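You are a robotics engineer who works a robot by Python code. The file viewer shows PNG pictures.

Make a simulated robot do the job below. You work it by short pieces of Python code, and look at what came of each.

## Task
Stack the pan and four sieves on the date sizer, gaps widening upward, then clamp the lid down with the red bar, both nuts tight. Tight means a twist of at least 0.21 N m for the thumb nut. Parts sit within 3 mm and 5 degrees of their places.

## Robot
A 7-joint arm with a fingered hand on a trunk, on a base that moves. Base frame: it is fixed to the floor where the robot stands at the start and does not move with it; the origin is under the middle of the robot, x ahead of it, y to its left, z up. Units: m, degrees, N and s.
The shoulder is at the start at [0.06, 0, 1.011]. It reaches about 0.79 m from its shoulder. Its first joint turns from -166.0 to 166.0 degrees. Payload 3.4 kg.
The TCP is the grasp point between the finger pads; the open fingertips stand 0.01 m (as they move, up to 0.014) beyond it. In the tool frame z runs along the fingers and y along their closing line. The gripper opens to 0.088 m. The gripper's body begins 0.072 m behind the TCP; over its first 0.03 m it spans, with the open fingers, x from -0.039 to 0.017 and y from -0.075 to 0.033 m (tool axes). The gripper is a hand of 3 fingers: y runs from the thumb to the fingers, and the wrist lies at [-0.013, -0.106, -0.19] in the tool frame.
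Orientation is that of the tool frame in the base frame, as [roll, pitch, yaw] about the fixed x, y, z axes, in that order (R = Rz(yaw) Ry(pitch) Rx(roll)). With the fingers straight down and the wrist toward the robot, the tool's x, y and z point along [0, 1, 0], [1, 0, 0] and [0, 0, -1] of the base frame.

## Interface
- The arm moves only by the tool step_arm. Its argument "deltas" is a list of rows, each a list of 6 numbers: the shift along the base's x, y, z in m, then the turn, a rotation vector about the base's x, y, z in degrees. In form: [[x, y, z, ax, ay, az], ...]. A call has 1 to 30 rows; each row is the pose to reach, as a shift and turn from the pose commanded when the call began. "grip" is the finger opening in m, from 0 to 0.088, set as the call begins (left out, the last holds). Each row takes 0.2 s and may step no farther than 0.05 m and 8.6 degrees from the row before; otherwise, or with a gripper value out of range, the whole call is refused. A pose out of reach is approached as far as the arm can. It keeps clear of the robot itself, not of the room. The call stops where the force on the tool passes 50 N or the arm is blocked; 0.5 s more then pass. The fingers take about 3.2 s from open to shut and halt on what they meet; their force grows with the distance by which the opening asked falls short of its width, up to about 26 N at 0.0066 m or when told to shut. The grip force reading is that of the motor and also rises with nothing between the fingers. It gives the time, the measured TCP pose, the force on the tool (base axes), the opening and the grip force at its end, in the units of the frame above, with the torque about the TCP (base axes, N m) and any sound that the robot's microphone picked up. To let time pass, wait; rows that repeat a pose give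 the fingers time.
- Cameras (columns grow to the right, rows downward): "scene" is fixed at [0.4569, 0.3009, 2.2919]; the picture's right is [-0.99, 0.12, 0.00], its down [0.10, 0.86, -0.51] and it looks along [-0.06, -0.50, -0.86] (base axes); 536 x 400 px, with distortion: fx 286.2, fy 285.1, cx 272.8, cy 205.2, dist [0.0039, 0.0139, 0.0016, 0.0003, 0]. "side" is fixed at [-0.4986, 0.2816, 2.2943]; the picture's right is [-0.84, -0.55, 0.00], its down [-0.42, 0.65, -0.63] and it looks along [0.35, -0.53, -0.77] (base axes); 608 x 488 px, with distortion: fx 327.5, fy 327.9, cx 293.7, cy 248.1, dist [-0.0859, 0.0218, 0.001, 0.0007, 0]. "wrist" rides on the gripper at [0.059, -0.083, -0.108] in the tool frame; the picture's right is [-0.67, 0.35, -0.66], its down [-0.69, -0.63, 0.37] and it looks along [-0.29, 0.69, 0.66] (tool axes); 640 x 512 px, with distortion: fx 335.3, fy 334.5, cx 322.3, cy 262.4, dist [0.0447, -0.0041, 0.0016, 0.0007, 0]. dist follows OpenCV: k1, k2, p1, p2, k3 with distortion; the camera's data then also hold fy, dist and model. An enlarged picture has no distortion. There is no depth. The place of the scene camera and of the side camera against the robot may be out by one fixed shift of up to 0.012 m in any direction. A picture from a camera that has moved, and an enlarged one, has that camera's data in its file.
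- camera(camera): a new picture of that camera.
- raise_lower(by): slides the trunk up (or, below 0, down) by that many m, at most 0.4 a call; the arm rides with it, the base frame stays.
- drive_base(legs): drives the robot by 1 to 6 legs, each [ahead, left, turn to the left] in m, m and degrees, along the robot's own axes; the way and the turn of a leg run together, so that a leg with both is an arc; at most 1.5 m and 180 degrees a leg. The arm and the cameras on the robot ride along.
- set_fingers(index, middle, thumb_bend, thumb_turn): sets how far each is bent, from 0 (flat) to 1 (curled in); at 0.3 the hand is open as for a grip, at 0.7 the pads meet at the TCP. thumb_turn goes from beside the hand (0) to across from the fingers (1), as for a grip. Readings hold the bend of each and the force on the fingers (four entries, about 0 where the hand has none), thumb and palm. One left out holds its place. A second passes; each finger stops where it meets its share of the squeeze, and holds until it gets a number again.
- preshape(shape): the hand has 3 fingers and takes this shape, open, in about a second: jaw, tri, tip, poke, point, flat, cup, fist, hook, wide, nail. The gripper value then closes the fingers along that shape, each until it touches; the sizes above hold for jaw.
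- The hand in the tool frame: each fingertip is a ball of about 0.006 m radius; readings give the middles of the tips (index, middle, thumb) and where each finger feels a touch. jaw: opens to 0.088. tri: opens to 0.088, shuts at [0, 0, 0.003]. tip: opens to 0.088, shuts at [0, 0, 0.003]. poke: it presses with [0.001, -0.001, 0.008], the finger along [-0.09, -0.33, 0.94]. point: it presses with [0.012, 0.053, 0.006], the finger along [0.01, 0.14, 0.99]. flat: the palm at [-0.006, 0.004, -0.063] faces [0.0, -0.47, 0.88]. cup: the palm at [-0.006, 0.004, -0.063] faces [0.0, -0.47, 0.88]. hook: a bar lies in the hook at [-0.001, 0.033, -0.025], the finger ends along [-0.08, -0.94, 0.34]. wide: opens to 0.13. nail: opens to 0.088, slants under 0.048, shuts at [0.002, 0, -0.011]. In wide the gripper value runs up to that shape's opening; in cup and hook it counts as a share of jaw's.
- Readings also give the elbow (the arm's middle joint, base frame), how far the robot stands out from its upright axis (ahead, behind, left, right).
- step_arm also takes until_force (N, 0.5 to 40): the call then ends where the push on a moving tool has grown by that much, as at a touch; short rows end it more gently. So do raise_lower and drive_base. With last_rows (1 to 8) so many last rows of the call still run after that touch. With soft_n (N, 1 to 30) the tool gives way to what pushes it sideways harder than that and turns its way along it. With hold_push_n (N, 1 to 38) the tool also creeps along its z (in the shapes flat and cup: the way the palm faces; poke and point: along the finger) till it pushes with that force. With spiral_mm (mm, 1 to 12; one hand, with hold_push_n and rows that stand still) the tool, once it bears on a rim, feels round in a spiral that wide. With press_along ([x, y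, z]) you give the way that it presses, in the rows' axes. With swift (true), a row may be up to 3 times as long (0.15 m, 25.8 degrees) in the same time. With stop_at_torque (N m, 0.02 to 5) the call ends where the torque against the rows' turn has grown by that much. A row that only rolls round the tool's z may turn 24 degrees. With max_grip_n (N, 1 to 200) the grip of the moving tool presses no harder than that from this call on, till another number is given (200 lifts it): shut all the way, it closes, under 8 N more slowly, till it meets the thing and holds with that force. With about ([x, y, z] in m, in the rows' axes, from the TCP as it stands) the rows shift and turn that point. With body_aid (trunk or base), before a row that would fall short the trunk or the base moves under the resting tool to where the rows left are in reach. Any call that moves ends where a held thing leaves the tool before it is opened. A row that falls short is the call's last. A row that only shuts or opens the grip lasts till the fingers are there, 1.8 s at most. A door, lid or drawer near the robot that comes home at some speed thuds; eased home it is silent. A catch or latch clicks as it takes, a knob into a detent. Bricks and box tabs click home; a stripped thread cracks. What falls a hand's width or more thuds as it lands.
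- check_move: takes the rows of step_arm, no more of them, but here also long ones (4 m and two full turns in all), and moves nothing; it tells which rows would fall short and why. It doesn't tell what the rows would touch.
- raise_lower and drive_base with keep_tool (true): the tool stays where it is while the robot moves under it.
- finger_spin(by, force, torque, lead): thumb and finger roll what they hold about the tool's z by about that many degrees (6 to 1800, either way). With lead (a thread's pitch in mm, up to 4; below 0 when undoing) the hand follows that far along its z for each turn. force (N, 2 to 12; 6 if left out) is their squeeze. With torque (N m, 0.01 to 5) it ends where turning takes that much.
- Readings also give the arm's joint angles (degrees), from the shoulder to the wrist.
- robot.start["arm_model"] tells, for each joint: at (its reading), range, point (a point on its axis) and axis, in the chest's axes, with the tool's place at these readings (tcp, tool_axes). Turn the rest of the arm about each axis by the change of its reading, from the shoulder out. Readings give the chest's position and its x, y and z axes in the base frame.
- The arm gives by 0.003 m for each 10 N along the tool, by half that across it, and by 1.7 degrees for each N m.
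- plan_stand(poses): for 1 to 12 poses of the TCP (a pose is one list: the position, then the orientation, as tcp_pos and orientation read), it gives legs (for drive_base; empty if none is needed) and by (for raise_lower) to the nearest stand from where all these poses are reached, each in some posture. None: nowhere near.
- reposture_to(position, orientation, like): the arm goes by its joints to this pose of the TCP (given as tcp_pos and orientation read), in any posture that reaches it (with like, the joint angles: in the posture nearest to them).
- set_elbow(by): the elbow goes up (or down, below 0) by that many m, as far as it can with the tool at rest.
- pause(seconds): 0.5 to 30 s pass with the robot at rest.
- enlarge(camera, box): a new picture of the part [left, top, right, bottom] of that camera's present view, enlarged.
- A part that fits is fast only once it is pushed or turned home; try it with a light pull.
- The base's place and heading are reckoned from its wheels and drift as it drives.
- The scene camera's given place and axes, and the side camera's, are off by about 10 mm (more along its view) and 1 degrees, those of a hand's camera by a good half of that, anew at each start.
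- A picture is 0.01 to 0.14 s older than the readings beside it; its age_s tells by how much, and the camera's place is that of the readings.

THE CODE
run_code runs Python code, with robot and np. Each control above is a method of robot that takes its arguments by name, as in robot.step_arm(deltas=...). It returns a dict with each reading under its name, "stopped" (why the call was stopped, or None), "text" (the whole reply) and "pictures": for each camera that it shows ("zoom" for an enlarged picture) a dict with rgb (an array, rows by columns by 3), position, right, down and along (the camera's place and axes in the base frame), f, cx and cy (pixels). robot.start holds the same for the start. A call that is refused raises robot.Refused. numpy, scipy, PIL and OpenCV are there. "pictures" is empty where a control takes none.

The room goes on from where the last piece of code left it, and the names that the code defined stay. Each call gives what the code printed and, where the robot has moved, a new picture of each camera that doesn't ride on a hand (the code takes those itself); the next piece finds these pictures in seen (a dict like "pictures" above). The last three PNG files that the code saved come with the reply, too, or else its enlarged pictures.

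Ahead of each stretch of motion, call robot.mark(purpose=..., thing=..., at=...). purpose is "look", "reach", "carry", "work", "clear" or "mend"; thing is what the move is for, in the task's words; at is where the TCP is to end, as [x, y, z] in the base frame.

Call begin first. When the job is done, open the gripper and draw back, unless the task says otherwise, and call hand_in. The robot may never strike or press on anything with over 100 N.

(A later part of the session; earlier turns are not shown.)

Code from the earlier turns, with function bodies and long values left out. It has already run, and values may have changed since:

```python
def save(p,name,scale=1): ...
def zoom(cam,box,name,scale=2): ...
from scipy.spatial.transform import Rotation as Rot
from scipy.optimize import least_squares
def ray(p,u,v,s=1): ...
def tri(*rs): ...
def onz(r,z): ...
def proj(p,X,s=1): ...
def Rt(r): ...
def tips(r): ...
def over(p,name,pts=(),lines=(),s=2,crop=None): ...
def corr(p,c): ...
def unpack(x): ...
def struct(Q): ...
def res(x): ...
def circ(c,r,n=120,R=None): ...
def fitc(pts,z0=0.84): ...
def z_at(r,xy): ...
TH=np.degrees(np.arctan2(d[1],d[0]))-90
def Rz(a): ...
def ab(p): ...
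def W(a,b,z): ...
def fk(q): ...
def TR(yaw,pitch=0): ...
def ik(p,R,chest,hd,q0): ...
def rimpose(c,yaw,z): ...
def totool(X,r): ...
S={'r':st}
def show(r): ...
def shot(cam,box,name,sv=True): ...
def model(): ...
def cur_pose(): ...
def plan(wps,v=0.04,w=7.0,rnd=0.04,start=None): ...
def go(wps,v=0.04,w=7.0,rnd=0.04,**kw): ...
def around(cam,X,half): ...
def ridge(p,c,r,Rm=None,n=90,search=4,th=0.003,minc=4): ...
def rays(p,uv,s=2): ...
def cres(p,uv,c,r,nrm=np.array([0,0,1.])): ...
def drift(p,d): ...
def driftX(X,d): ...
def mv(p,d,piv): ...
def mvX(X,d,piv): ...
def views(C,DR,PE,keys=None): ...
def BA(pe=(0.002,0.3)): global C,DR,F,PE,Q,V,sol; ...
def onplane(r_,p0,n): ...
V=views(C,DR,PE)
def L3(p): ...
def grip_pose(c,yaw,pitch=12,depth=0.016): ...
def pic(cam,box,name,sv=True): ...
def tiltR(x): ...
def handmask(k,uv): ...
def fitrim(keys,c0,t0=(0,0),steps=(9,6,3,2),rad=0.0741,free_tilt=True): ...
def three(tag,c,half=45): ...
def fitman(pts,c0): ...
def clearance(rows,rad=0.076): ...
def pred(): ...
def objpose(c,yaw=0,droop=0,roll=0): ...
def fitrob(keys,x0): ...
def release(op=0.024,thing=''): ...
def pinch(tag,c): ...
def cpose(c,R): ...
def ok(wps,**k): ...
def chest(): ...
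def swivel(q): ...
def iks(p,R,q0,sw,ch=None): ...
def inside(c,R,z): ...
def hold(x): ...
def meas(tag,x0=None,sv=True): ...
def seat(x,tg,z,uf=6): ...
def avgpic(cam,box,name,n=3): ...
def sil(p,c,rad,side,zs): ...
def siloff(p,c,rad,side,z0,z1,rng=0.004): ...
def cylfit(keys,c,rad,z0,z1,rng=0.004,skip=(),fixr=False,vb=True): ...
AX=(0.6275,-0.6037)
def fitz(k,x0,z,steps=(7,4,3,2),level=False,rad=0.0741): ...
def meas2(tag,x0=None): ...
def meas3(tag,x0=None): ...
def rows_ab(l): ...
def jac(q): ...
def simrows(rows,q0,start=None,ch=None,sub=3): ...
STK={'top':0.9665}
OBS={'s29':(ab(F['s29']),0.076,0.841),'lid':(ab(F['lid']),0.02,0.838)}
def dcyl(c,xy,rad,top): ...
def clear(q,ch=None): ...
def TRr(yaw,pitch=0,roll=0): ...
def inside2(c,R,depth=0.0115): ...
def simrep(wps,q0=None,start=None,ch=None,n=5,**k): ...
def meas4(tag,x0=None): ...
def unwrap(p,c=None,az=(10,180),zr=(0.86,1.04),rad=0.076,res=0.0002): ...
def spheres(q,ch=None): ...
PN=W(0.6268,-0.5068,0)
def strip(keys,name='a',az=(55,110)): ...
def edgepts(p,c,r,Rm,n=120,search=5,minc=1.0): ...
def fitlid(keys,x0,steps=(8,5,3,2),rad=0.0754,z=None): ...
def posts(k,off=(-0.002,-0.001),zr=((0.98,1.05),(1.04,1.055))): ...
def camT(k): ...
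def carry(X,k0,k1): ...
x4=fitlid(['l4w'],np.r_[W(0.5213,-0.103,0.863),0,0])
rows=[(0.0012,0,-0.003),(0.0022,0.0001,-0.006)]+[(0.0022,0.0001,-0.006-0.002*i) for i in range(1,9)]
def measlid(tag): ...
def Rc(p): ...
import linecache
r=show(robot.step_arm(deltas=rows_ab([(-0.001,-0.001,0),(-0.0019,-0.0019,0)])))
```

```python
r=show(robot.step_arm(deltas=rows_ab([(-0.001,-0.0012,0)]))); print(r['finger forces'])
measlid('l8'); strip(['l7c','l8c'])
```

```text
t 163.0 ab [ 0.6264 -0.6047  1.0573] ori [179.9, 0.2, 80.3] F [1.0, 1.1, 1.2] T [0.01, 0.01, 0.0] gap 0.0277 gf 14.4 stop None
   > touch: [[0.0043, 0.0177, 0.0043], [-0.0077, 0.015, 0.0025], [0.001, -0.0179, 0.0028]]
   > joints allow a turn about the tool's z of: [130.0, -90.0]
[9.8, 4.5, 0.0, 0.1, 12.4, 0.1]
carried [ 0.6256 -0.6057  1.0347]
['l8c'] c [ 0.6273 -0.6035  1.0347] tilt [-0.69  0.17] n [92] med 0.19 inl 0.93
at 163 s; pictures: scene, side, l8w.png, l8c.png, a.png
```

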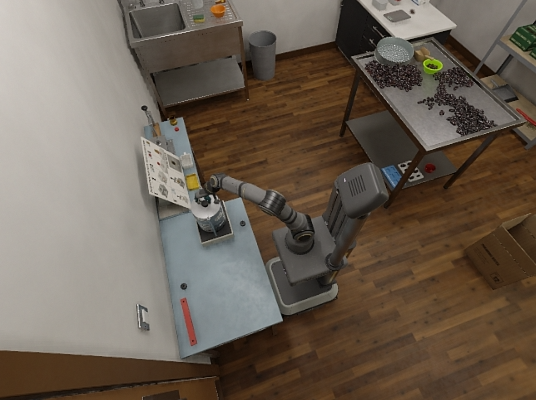

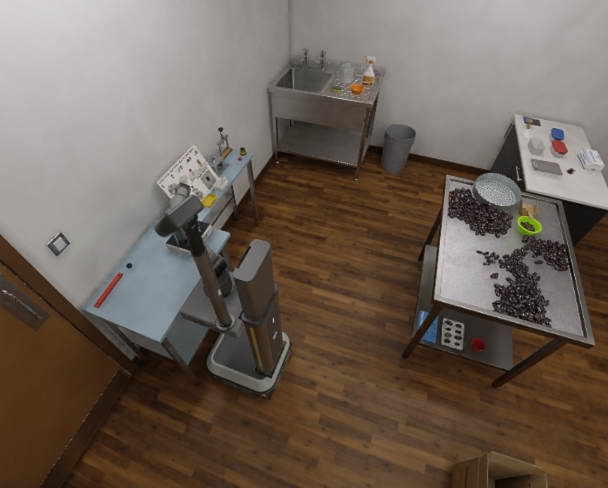

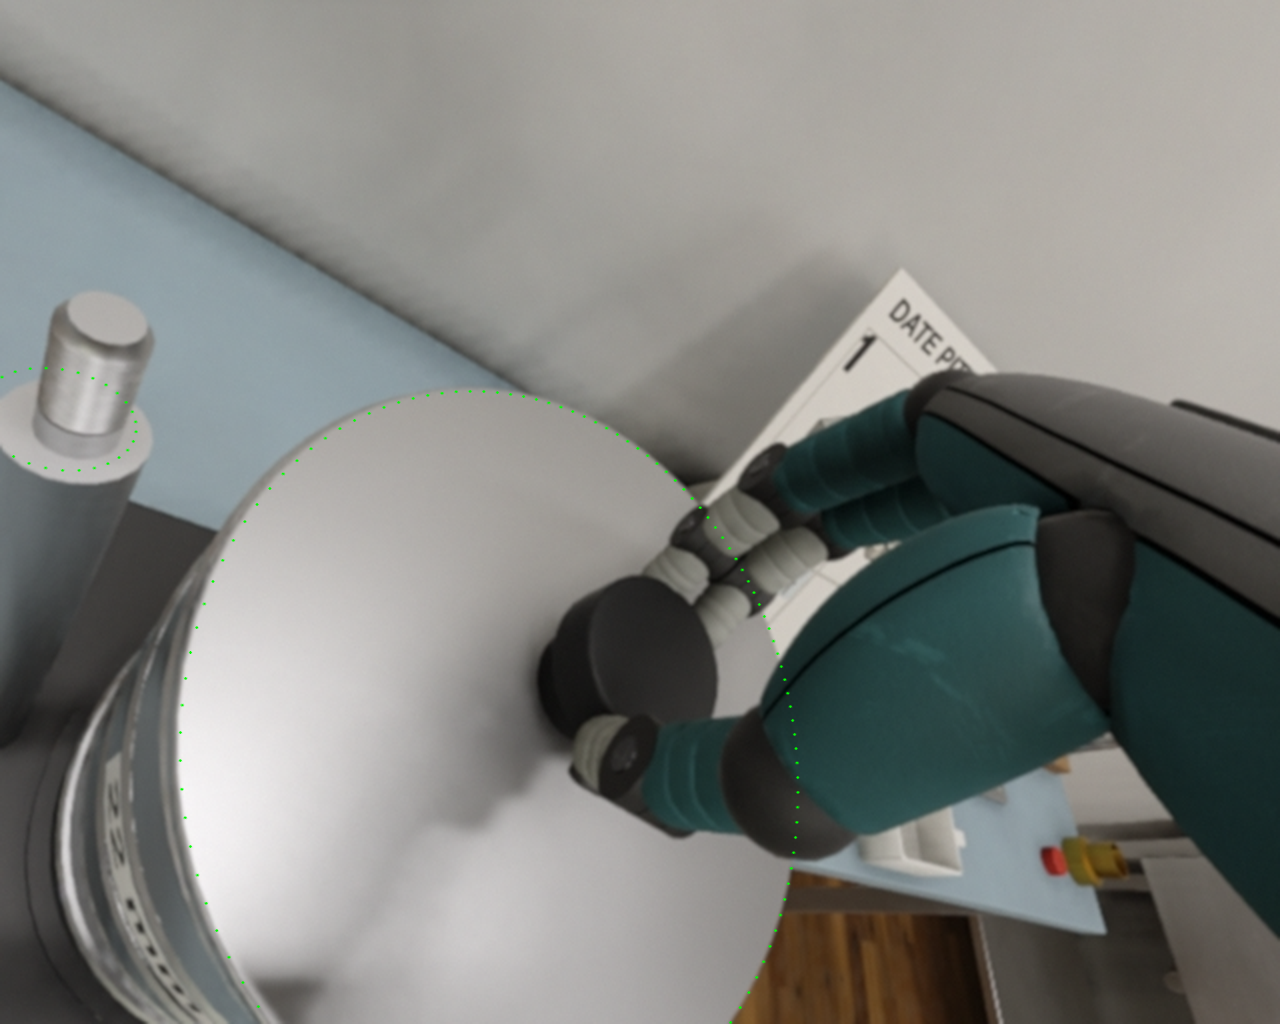

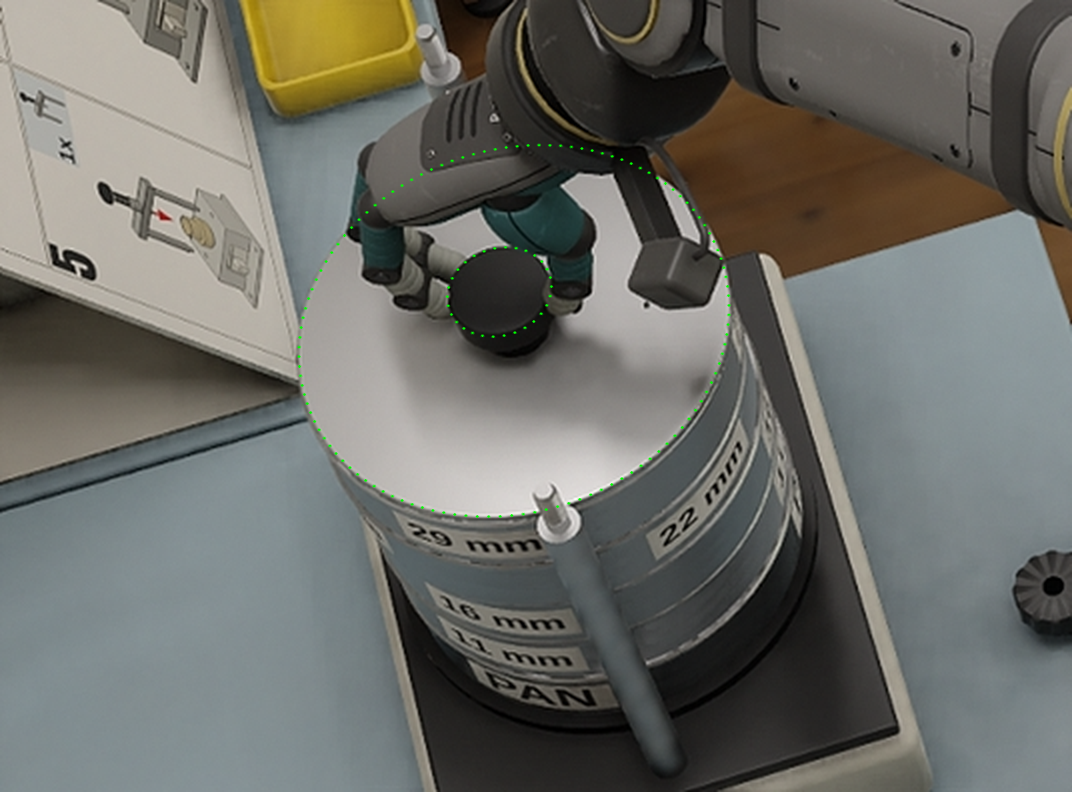

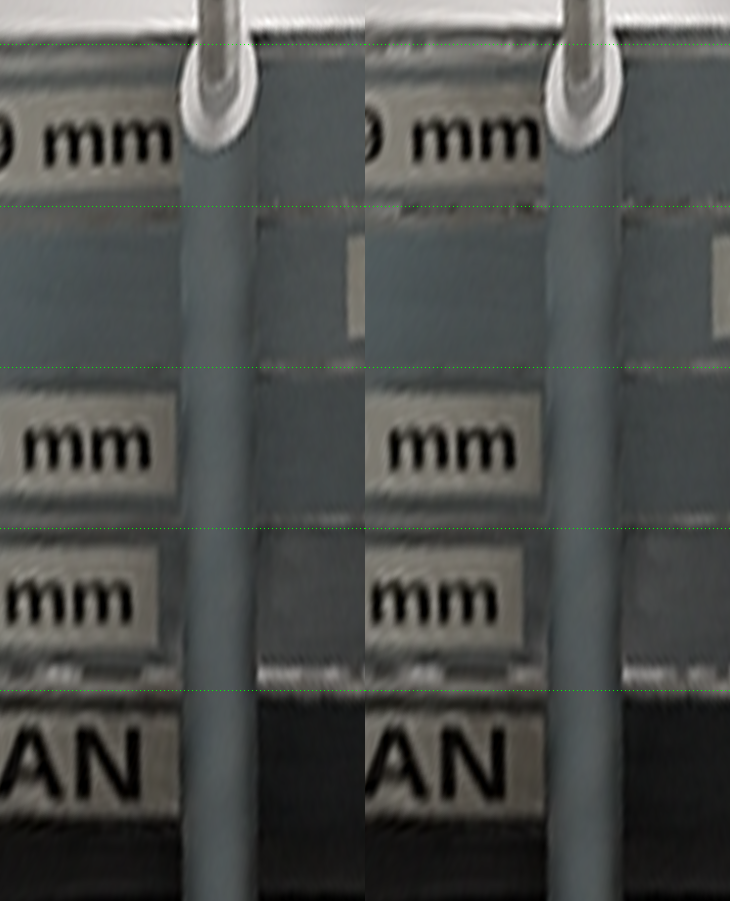

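```python
r=release(0.048,'lid')
pic('scene',around('scene',W(0.6275,-0.6037,1.0),36),'l9c',False); fitlid(['l9c'],np.r_[W(0.6275,-0.6037,1.0342),0,0],z=1.0342,steps=(4,3,2))
strip(['l8c','l9c'])
STK['top']=1.0342; OBS['knob']=(np.array(AX[:2]),0.018,1.0585)
p,R=cur_pose()
for pit in (0,2,5):
    Rb=TR(3.6,pit)
    wps=[(p+[0,0,0.07],R),(W(0.72,-0.45,1.12),TR(-12)),(W(0.83,-0.2,0.95),Rb),(W(0.858,-0.131,0.87),Rb),(W(0.861,-0.131,0.812),Rb)]
    print(pit,ok(wps)); simrep(wps)
pic('scene',around('scene',W(0.862,-0.13,0.81),34),'b0c'); pic('side',around('side',W(0.862,-0.13,0.81),26),'b0s');
```

```text
t 164.4 ab [ 0.6264 -0.6063  1.0573] ori [179.9, 0.2, 80.3] F [0.2, 0.2, 0.3] T [0.03, 0.0, -0.02] gap 0.0467 gf 0.0 stop None
   > mean force: [0.7, 0.39, 0.25]
   > joints allow a turn about the tool's z of: [130.0, -90.0]
['l9c'] c [ 0.6273 -0.6032  1.0342] tilt [ 0.08 -0.62] n [96] med 0.14 inl 0.85
0 True
rows 21 end [-28.  83. -36.  41.  41.  27.  -1.] sw -36 lim margin [133.  35.  97.  39. 115.  68. 118.] maxstep 9 {'postN': (0.032, 'tip', 5), 'stack': (0.017, 'tip', 1), 'wall': (0.024, 'tip', 20), 'knob': (0.003, 'tip', 1)}
2 True
rows 21 end [-30.  81. -35.  46.  43.  23.  -4.] sw -35 lim margin [133.  37.  97.  44. 115.  68. 118.] maxstep 8 {'postN': (0.032, 'tip', 5), 'stack': (0.017, 'tip', 1), 'wall': (0.024, 'tip', 20), 'knob': (0.003, 'tip', 1)}
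5 True
rows 21 end [-31.  79. -33.  51.  46.  17.  -8.] sw -34 lim margin [132.  39.  97.  49. 115.  68. 118.] maxstep 8 {'postN': (0.032, 'tip', 5), 'stack': (0.017, 'tip', 1), 'wall': (0.023, 'tip', 21), 'knob': (0.003, 'tip', 1)}
at 164 s; pictures: scene, side, a.png, b0c.png, b0s.png
```

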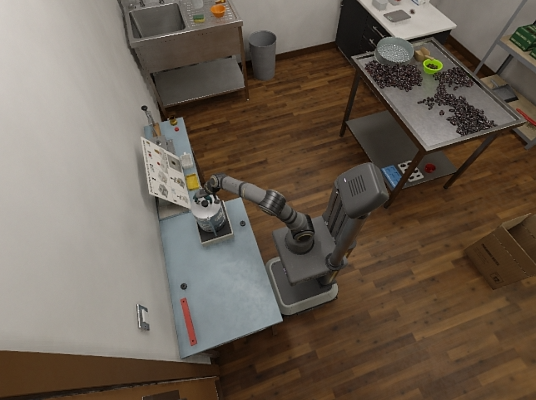

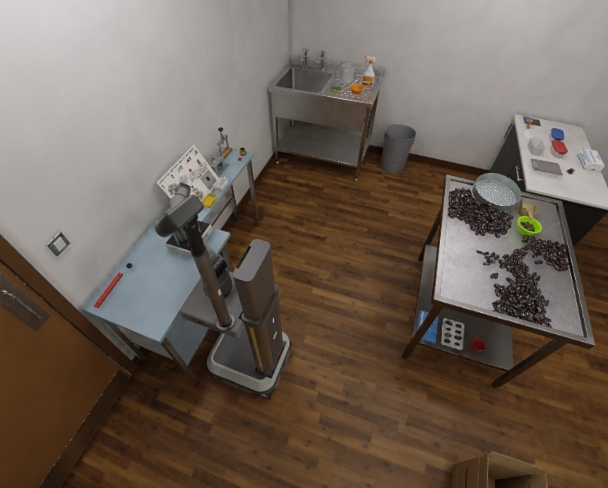

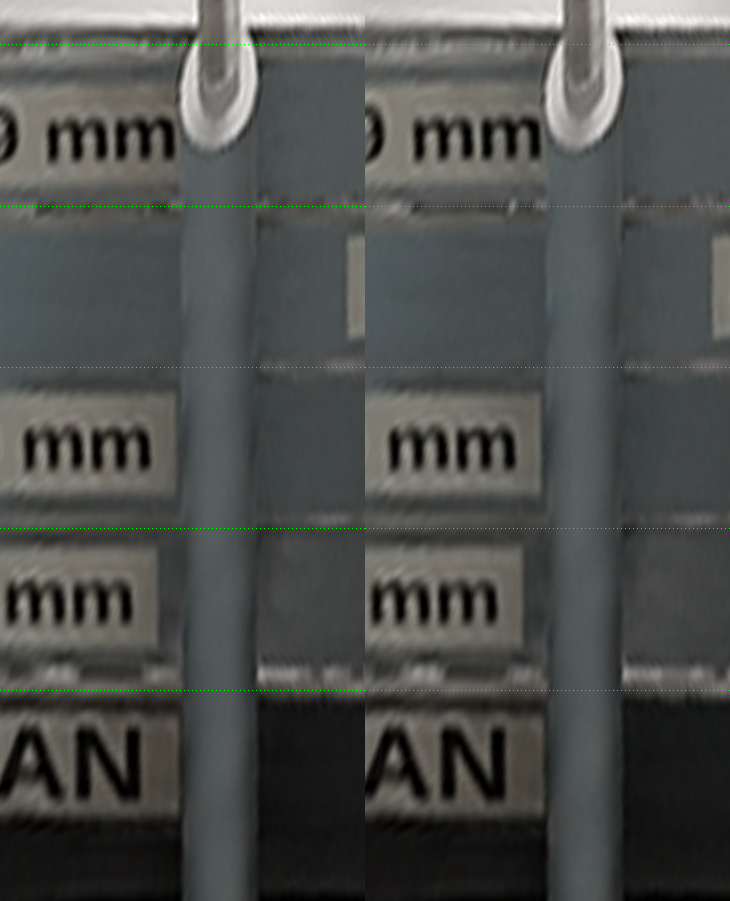

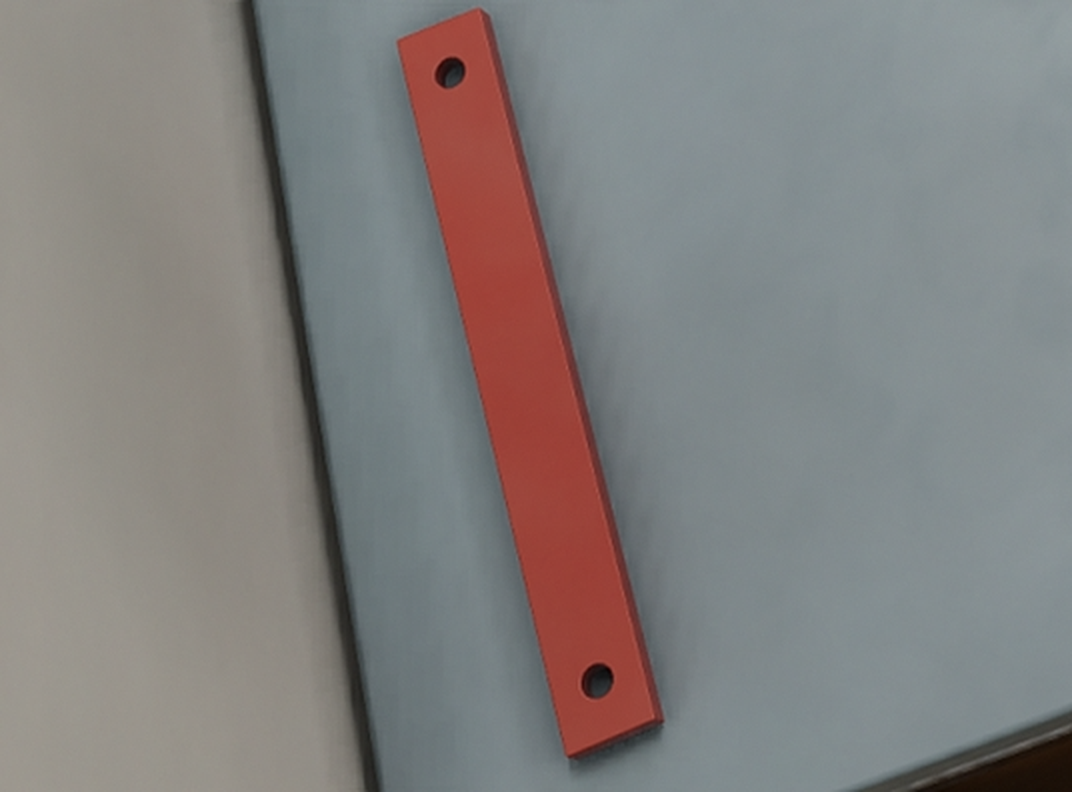

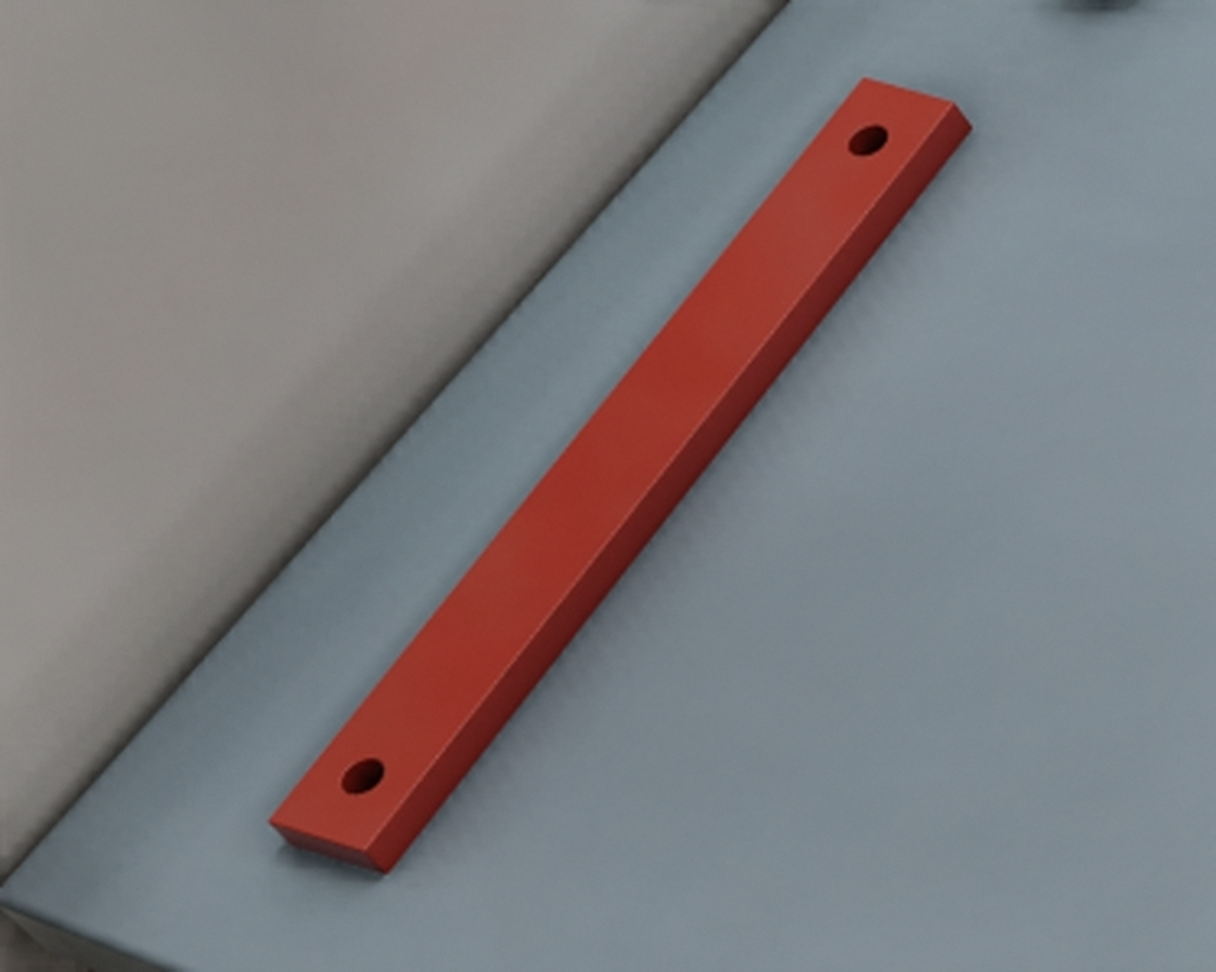

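```python
c,s=V['b0c'],V['b0s']
P={}
for n,a_,b_ in [('h1',(450.5,72.5),(867.5,140)),('h2',(597.5,680.5),(363,775.5)),('c1',(397,42),(863,77)),('c2',(481,8),(952,102)),('c3',(567,756),(269,823)),('c4',(656,719),(367,851)),('d2',(490,14),(972,128)),('d4',(664,722),(387,875))]:
    X,e=tri(ray(c,*a_,2),ray(s,*b_,2)); P[n]=X; print(n,ab(X),np.round(e,4))
print('hole dist',np.linalg.norm(P['h1']-P['h2']),'w',np.linalg.norm(P['c1']-P['c2']),np.linalg.norm(P['c3']-P['c4']),'len',np.linalg.norm(P['c1']-P['c3']))
print('hole d',np.linalg.norm(onz(ray(c,581.5,680,2),0.8138)-onz(ray(c,613.5,680,2),0.8138)))
p,R=cur_pose(); Rb=TR(3.6,0.5)
wps=[(p+[0,0,0.075],R),(W(0.73,-0.45,1.12),TR(-12)),(W(0.83,-0.2,0.95),Rb),(W(0.860,-0.130,0.88),Rb),(W(0.8605,-0.130,0.835),Rb)]
robot.mark(purpose='reach',thing='red bar',at=L3(W(0.861,-0.130,0.812)))
r=go(wps,grip=0.045); print(r['joint angles'],r['fingertips'])
def barlines(h1,h2,n=np.array([0,0,1.]),w=0.0275,t=0.0105,e=0.0155,rh=0.0047):
    u=(h2-h1)/np.linalg.norm(h2-h1); n=n-u*(n@u); n=n/np.linalg.norm(n); s=np.cross(n,u); L=[]
    A,B=h1-u*e,h2+u*e
    for sg in(1,-1): L+=[np.linspace(A,B,40)+sg*s*w/2]
    L+=[np.linspace(A,B,40)+s*w/2-n*t]
    for E in(A,B): L+=[np.linspace(E-s*w/2,E+s*w/2,7)]
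    Rm=np.c_[u,s,n]
    return L+[circ(h1,rh,16,Rm),circ(h2,rh,16,Rm)]
pic('wrist',None,'b1w',False); over(V['b1w'],'b1w',tips(r),barlines(P['h1'],P['h2']))
pic('scene',around('scene',W(0.862,-0.13,0.82),36),'b1c',False); over(V['b1c'],'b1c',tips(r),barlines(P['h1'],P['h2']))
pic('side',around('side',W(0.862,-0.13,0.82),28),'b1s',False); over(V['b1s'],'b1s',tips(r),barlines(P['h1'],P['h2']))
```

```text
h1 [ 0.8676 -0.226   0.8147] [0.0001 0.0001]
h2 [ 0.8553 -0.0329  0.8154] [0.0002 0.0002]
c1 [ 0.8826 -0.2416  0.8141] [0.0003 0.0003]
c2 [ 0.8544 -0.2429  0.8155] [0.0001 0.0001]
c3 [ 0.8682 -0.0153  0.8142] [0. 0.]
c4 [ 0.8406 -0.0171  0.8144] [0.0004 0.0004]
d2 [ 0.8548 -0.2435  0.8031] [0.0002 0.0002]
d4 [ 0.8409 -0.0168  0.8033] [0.0002 0.0002]
hole dist 0.19346413279515087 w 0.028310435008702343 0.027719419545077065 len 0.2267714540591248
hole d 0.009796431706784337
t 169.7 ab [ 0.8601 -0.1309  0.8335] ori [179.7, -0.4, 105.9] F [-0.6, 0.7, 0.9] T [0.01, 0.01, -0.02] gap 0.0455 gf 0.1 stop None
   > joints allow a turn about the tool's z of: [30.0, -40.0]
[-28.4, 77.8, -32.6, 46.3, 37.9, 25.9, -1.9] [[0.005, 0.0295, 0.004], [-0.0083, 0.0281, 0.0031], [-0.0001, -0.0293, 0.0026]]
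at 170 s; pictures: scene, side, b1w.png, b1c.png, b1s.png
```

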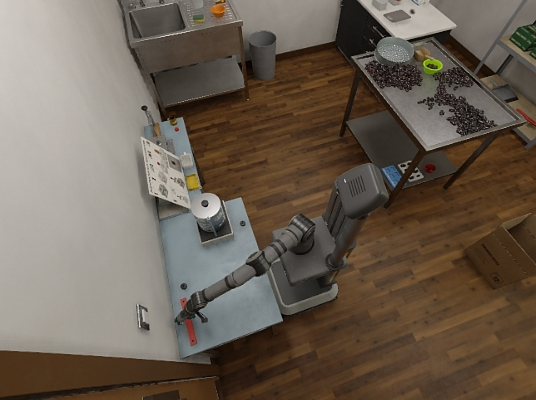

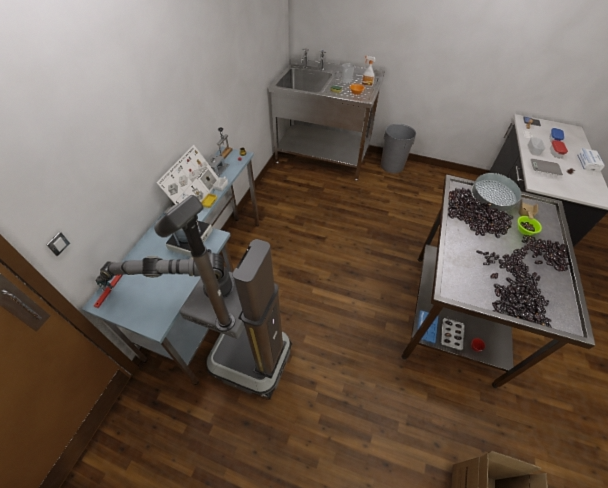

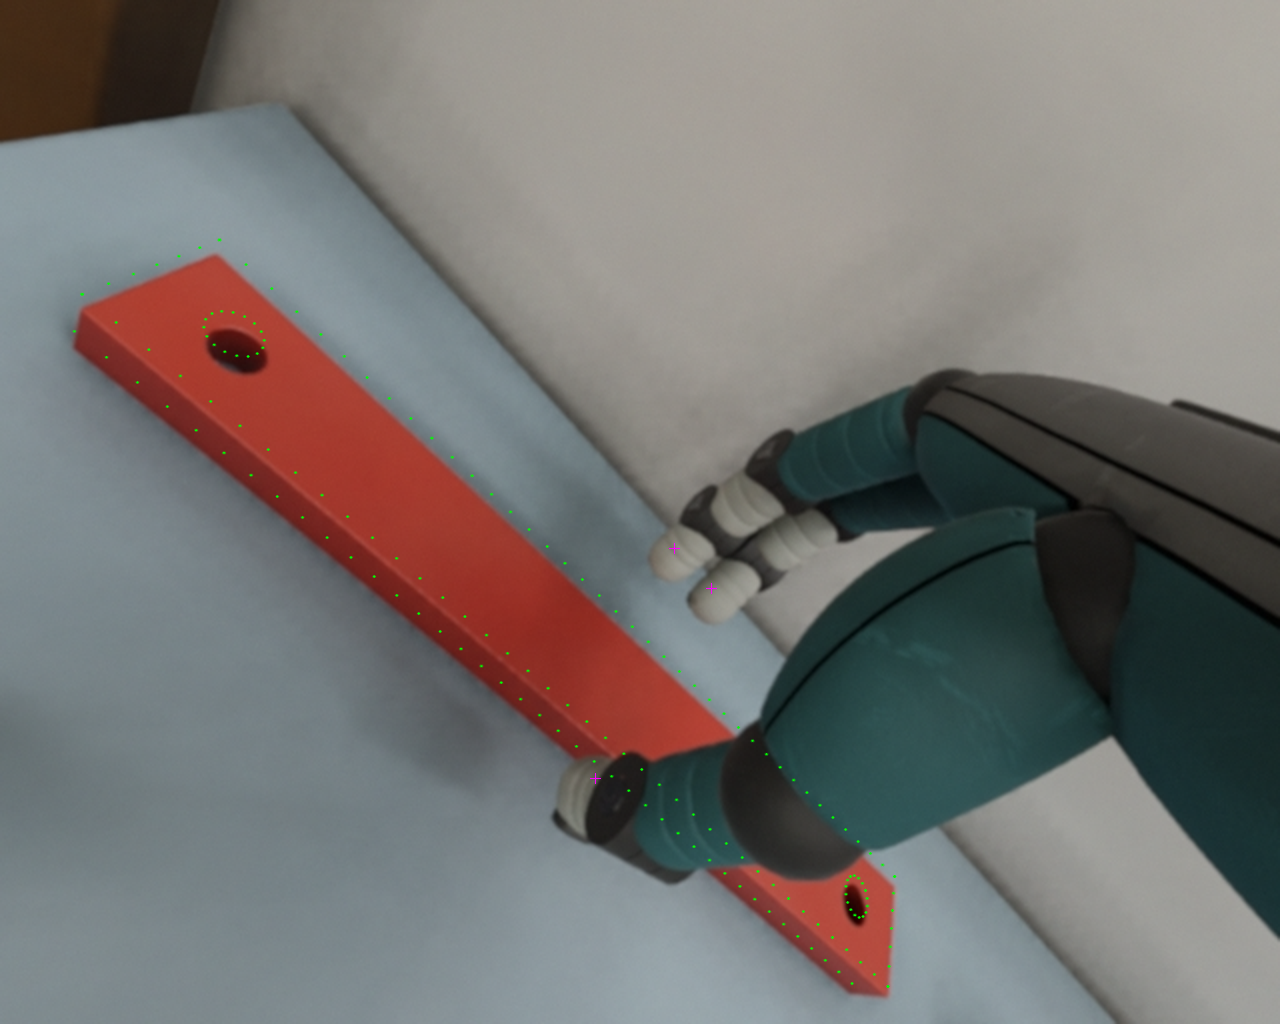

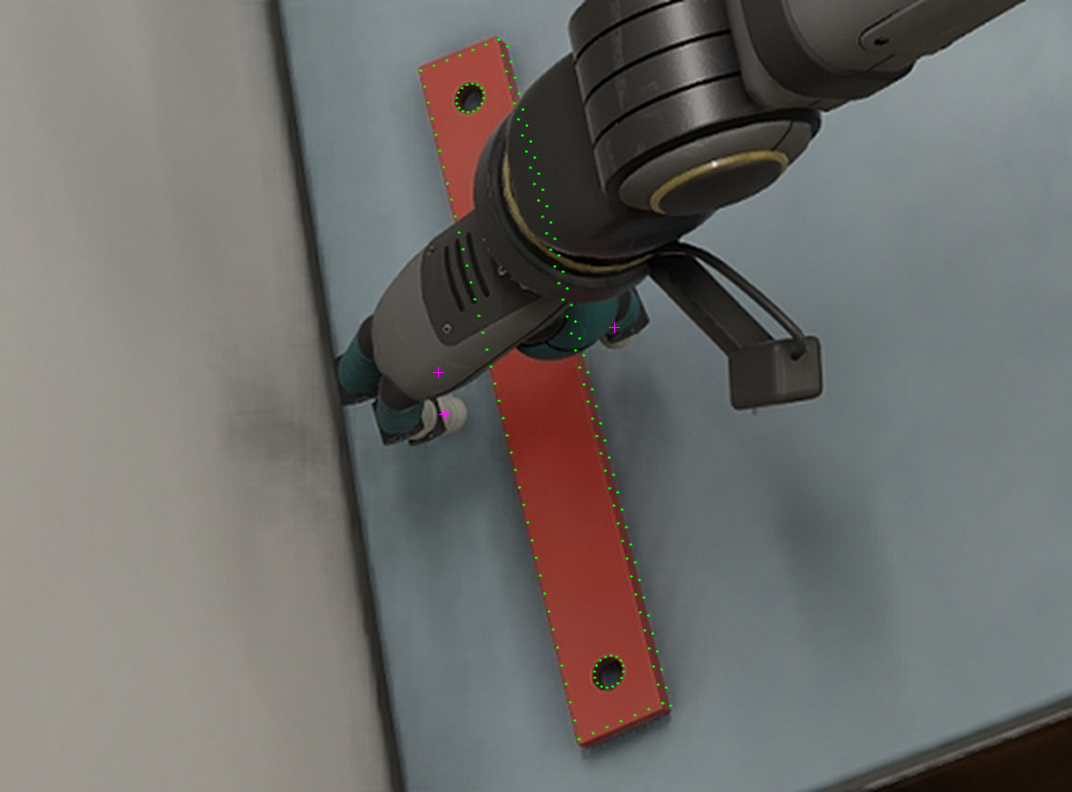

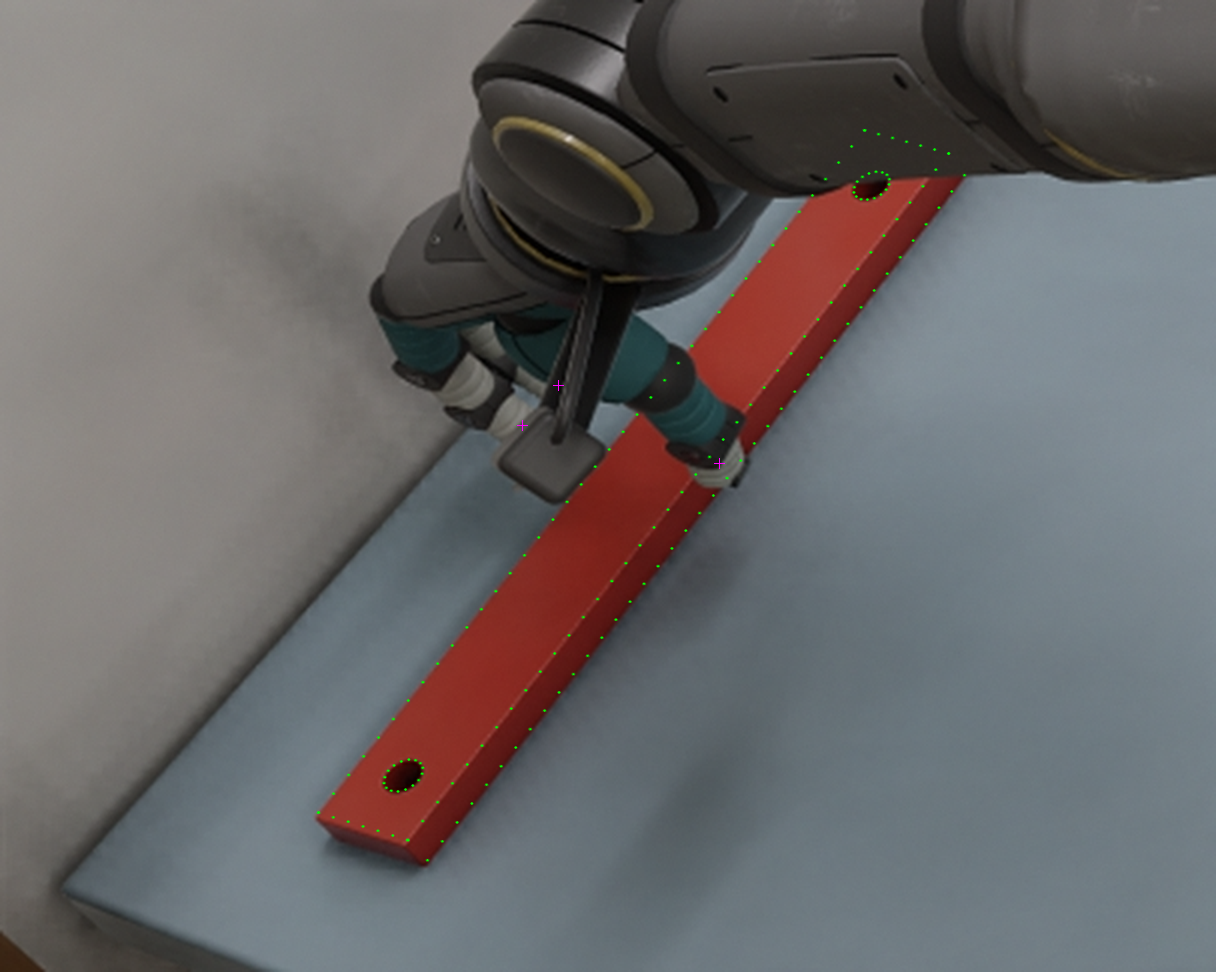

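```python
v=V['b1w']
for z in (0.813,0.815):
    a_,b_=onz(ray(v,237,351,2),z),onz(ray(v,854.5,905,2),z); print(ab(a_),ab(b_),np.linalg.norm(a_-b_),ab((a_+b_)/2),np.degrees(np.arctan2(-ab(a_-b_)[0],ab(a_-b_)[1])))
BM={'h2':(0,0.0968,0),'h1':(0,-0.0968,0),'c1':(0.014,-0.113,0),'c2':(-0.014,-0.113,0),'c3':(0.014,0.113,0),'c4':(-0.014,0.113,0),'d2':(-0.014,-0.113,-0.012),'d4':(-0.014,0.113,-0.012),'d3':(0.014,0.113,-0.012),'d1':(0.014,-0.113,-0.012)}
def barR(x): return Rz(TH)@Rot.from_rotvec(np.radians(x[3:6])).as_matrix()
def barpt(x,n): return W(*x[:3])+barR(x)@np.array(BM[n] if isinstance(n,str) else n)
def fitbar(obs,x0):
    f=lambda x:np.concatenate([proj(V[k],barpt(x,n),2)[0]-uv for k,d in obs.items() for n,uv in d.items()])
    s=least_squares(f,x0,x_scale=[.01]*3+[5]*3); print('bar',s.x[:3].round(4),'rot(a,b,z)',s.x[3:].round(2),'res',s.fun.round(1)); return s.x
xb=fitbar({'b1w':{'h2':(237,351),'h1':(854.5,905),'c3':(217,254),'c4':(82,309),'d4':(73,347),'c1':(895,886),'c2':(889,998),'d2':(850,993)}},[0.86,-0.13,0.815,0,0,3.6])
print([ab(t) for t in tips(S['r'])])
```

```text
[ 0.8546 -0.0349  0.813 ] [ 0.8663 -0.2279  0.813 ] 0.1933635225024761 [ 0.8605 -0.1314  0.813 ] 3.483275613302591
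[ 0.8532 -0.0356  0.815 ] [ 0.8648 -0.2254  0.815 ] 0.1901113055191788 [ 0.859  -0.1305  0.815 ] 3.4832756133025984
bar [ 0.8608 -0.131   0.813 ] rot(a,b,z) [-0.33  0.73  3.3 ] res [-0.7 -2.2  1.  -0.7  2.2 -0.1 -0.5 -0.5 -0.5  2.8 -0.  -1.1  0.2 -0.2 -1.5  1.7]
[array([ 0.8893, -0.1242,  0.8297]), array([ 0.8887, -0.1375,  0.8305]), array([ 0.8309, -0.1327,  0.8307])]
at 170 s; pictures: none, as the robot has not moved
```

```python
Rb=TR(3.4,1.3)
r=go([(W(0.8608,-0.1303,0.8108),Rb)],v=0.005,until_force=3); print(r['fingertips'],[ab(t) for t in tips(r)],r['finger forces'])
pic('wrist',[180,230,430,430],'b2w',False); over(V['b2w'],'b2w',tips(r),barlines(barpt(xb,'h1'),barpt(xb,'h2'),w=0.028,t=0.012))
pic('side',around('side',W(0.862,-0.13,0.82),14),'b2s')
```

```text
t 171.7 ab [ 0.8611 -0.1308  0.8114] ori [178.8, 0.2, 106.7] F [0.4, -0.2, -0.4] T [0.03, -0.01, 0.04] gap 0.0455 gf 0.0 stop None
   > joints allow a turn about the tool's z of: [20.0, -30.0]
[[0.005, 0.0295, 0.004], [-0.0083, 0.0281, 0.0031], [-0.0001, -0.0293, 0.0026]] [array([ 0.8902, -0.1237,  0.808 ]), array([ 0.8898, -0.1371,  0.8089]), array([ 0.8319, -0.133 ,  0.8082])] [0.1, 0.0, 0.0, 0.0, 0.1, 0.0]
at 172 s; pictures: scene, side, b2w.png, b2s.png
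```

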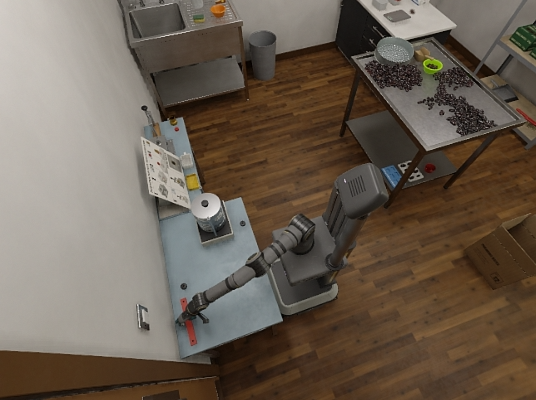

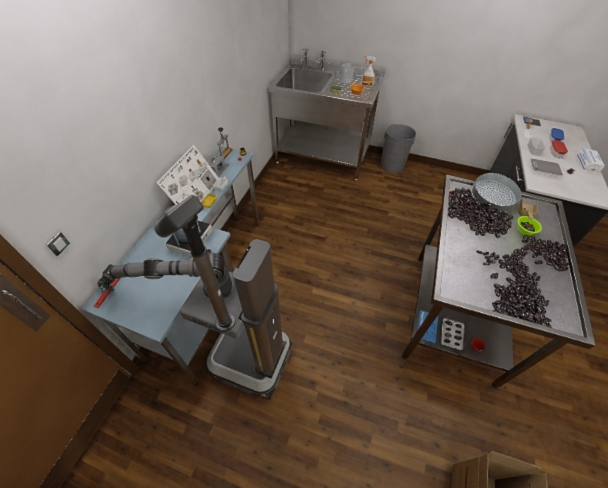

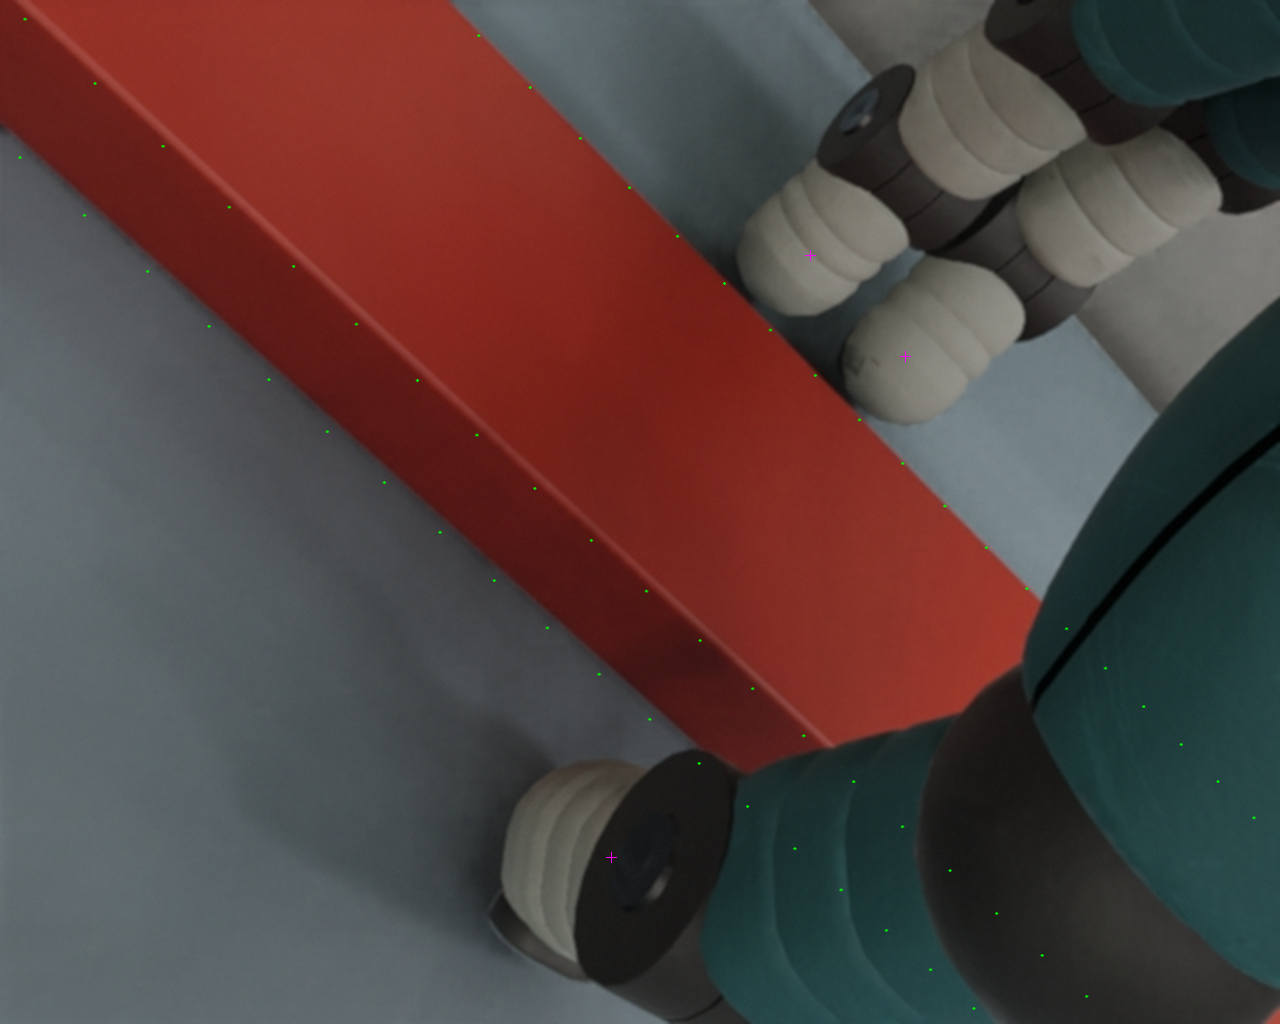

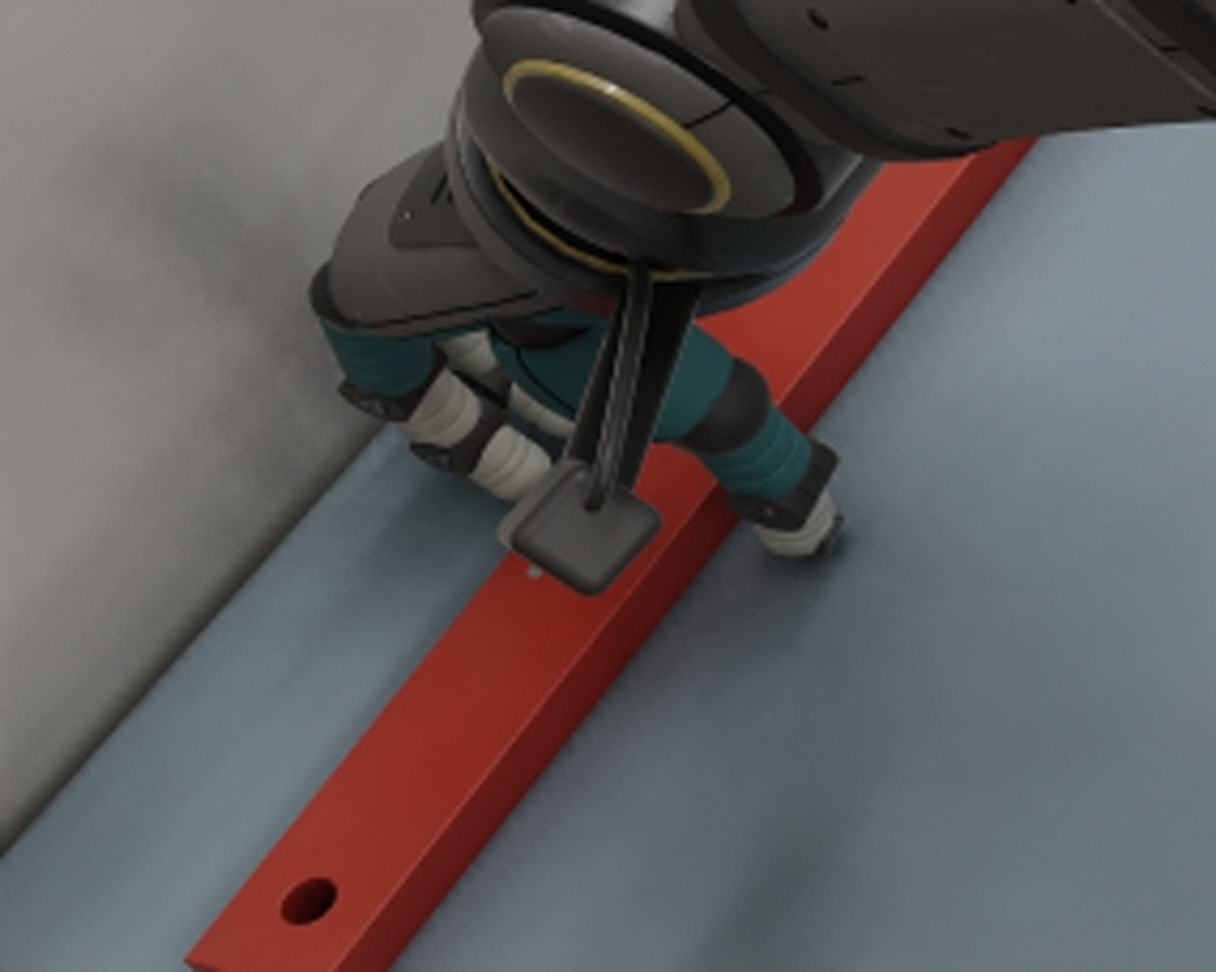

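```python
r=show(robot.step_arm(deltas=[[0]*6],grip=0.0,max_grip_n=13)); print(r['finger forces'],r['fingertips'])
pic('wrist',None,'b3w',False); over(V['b3w'],'b3w',tips(r),barlines(barpt(xb,'h1'),barpt(xb,'h2'),w=0.028,t=0.012))
```

```text
t 173.2 ab [ 0.8608 -0.1306  0.8113] ori [178.8, 0.2, 106.4] F [0.6, 0.9, 0.6] T [0.02, -0.01, -0.03] gap 0.0224 gf 13.0 stop None
   > mean force: [0.19, 0.11, 0.31]
   > touch: [[0.0061, 0.012, 0.0039], [-0.0094, 0.0128, 0.0028], [0.0002, -0.0157, 0.0017]]
   > joints allow a turn about the tool's z of: [20.0, -30.0]
[8.5, 3.5, 0.0, 0.1, 11.9, 0.2] [[0.006, 0.0157, 0.0039], [-0.0092, 0.0155, 0.0031], [0.0004, -0.0202, 0.0022]]
at 173 s; pictures: scene, side, b3w.png
```

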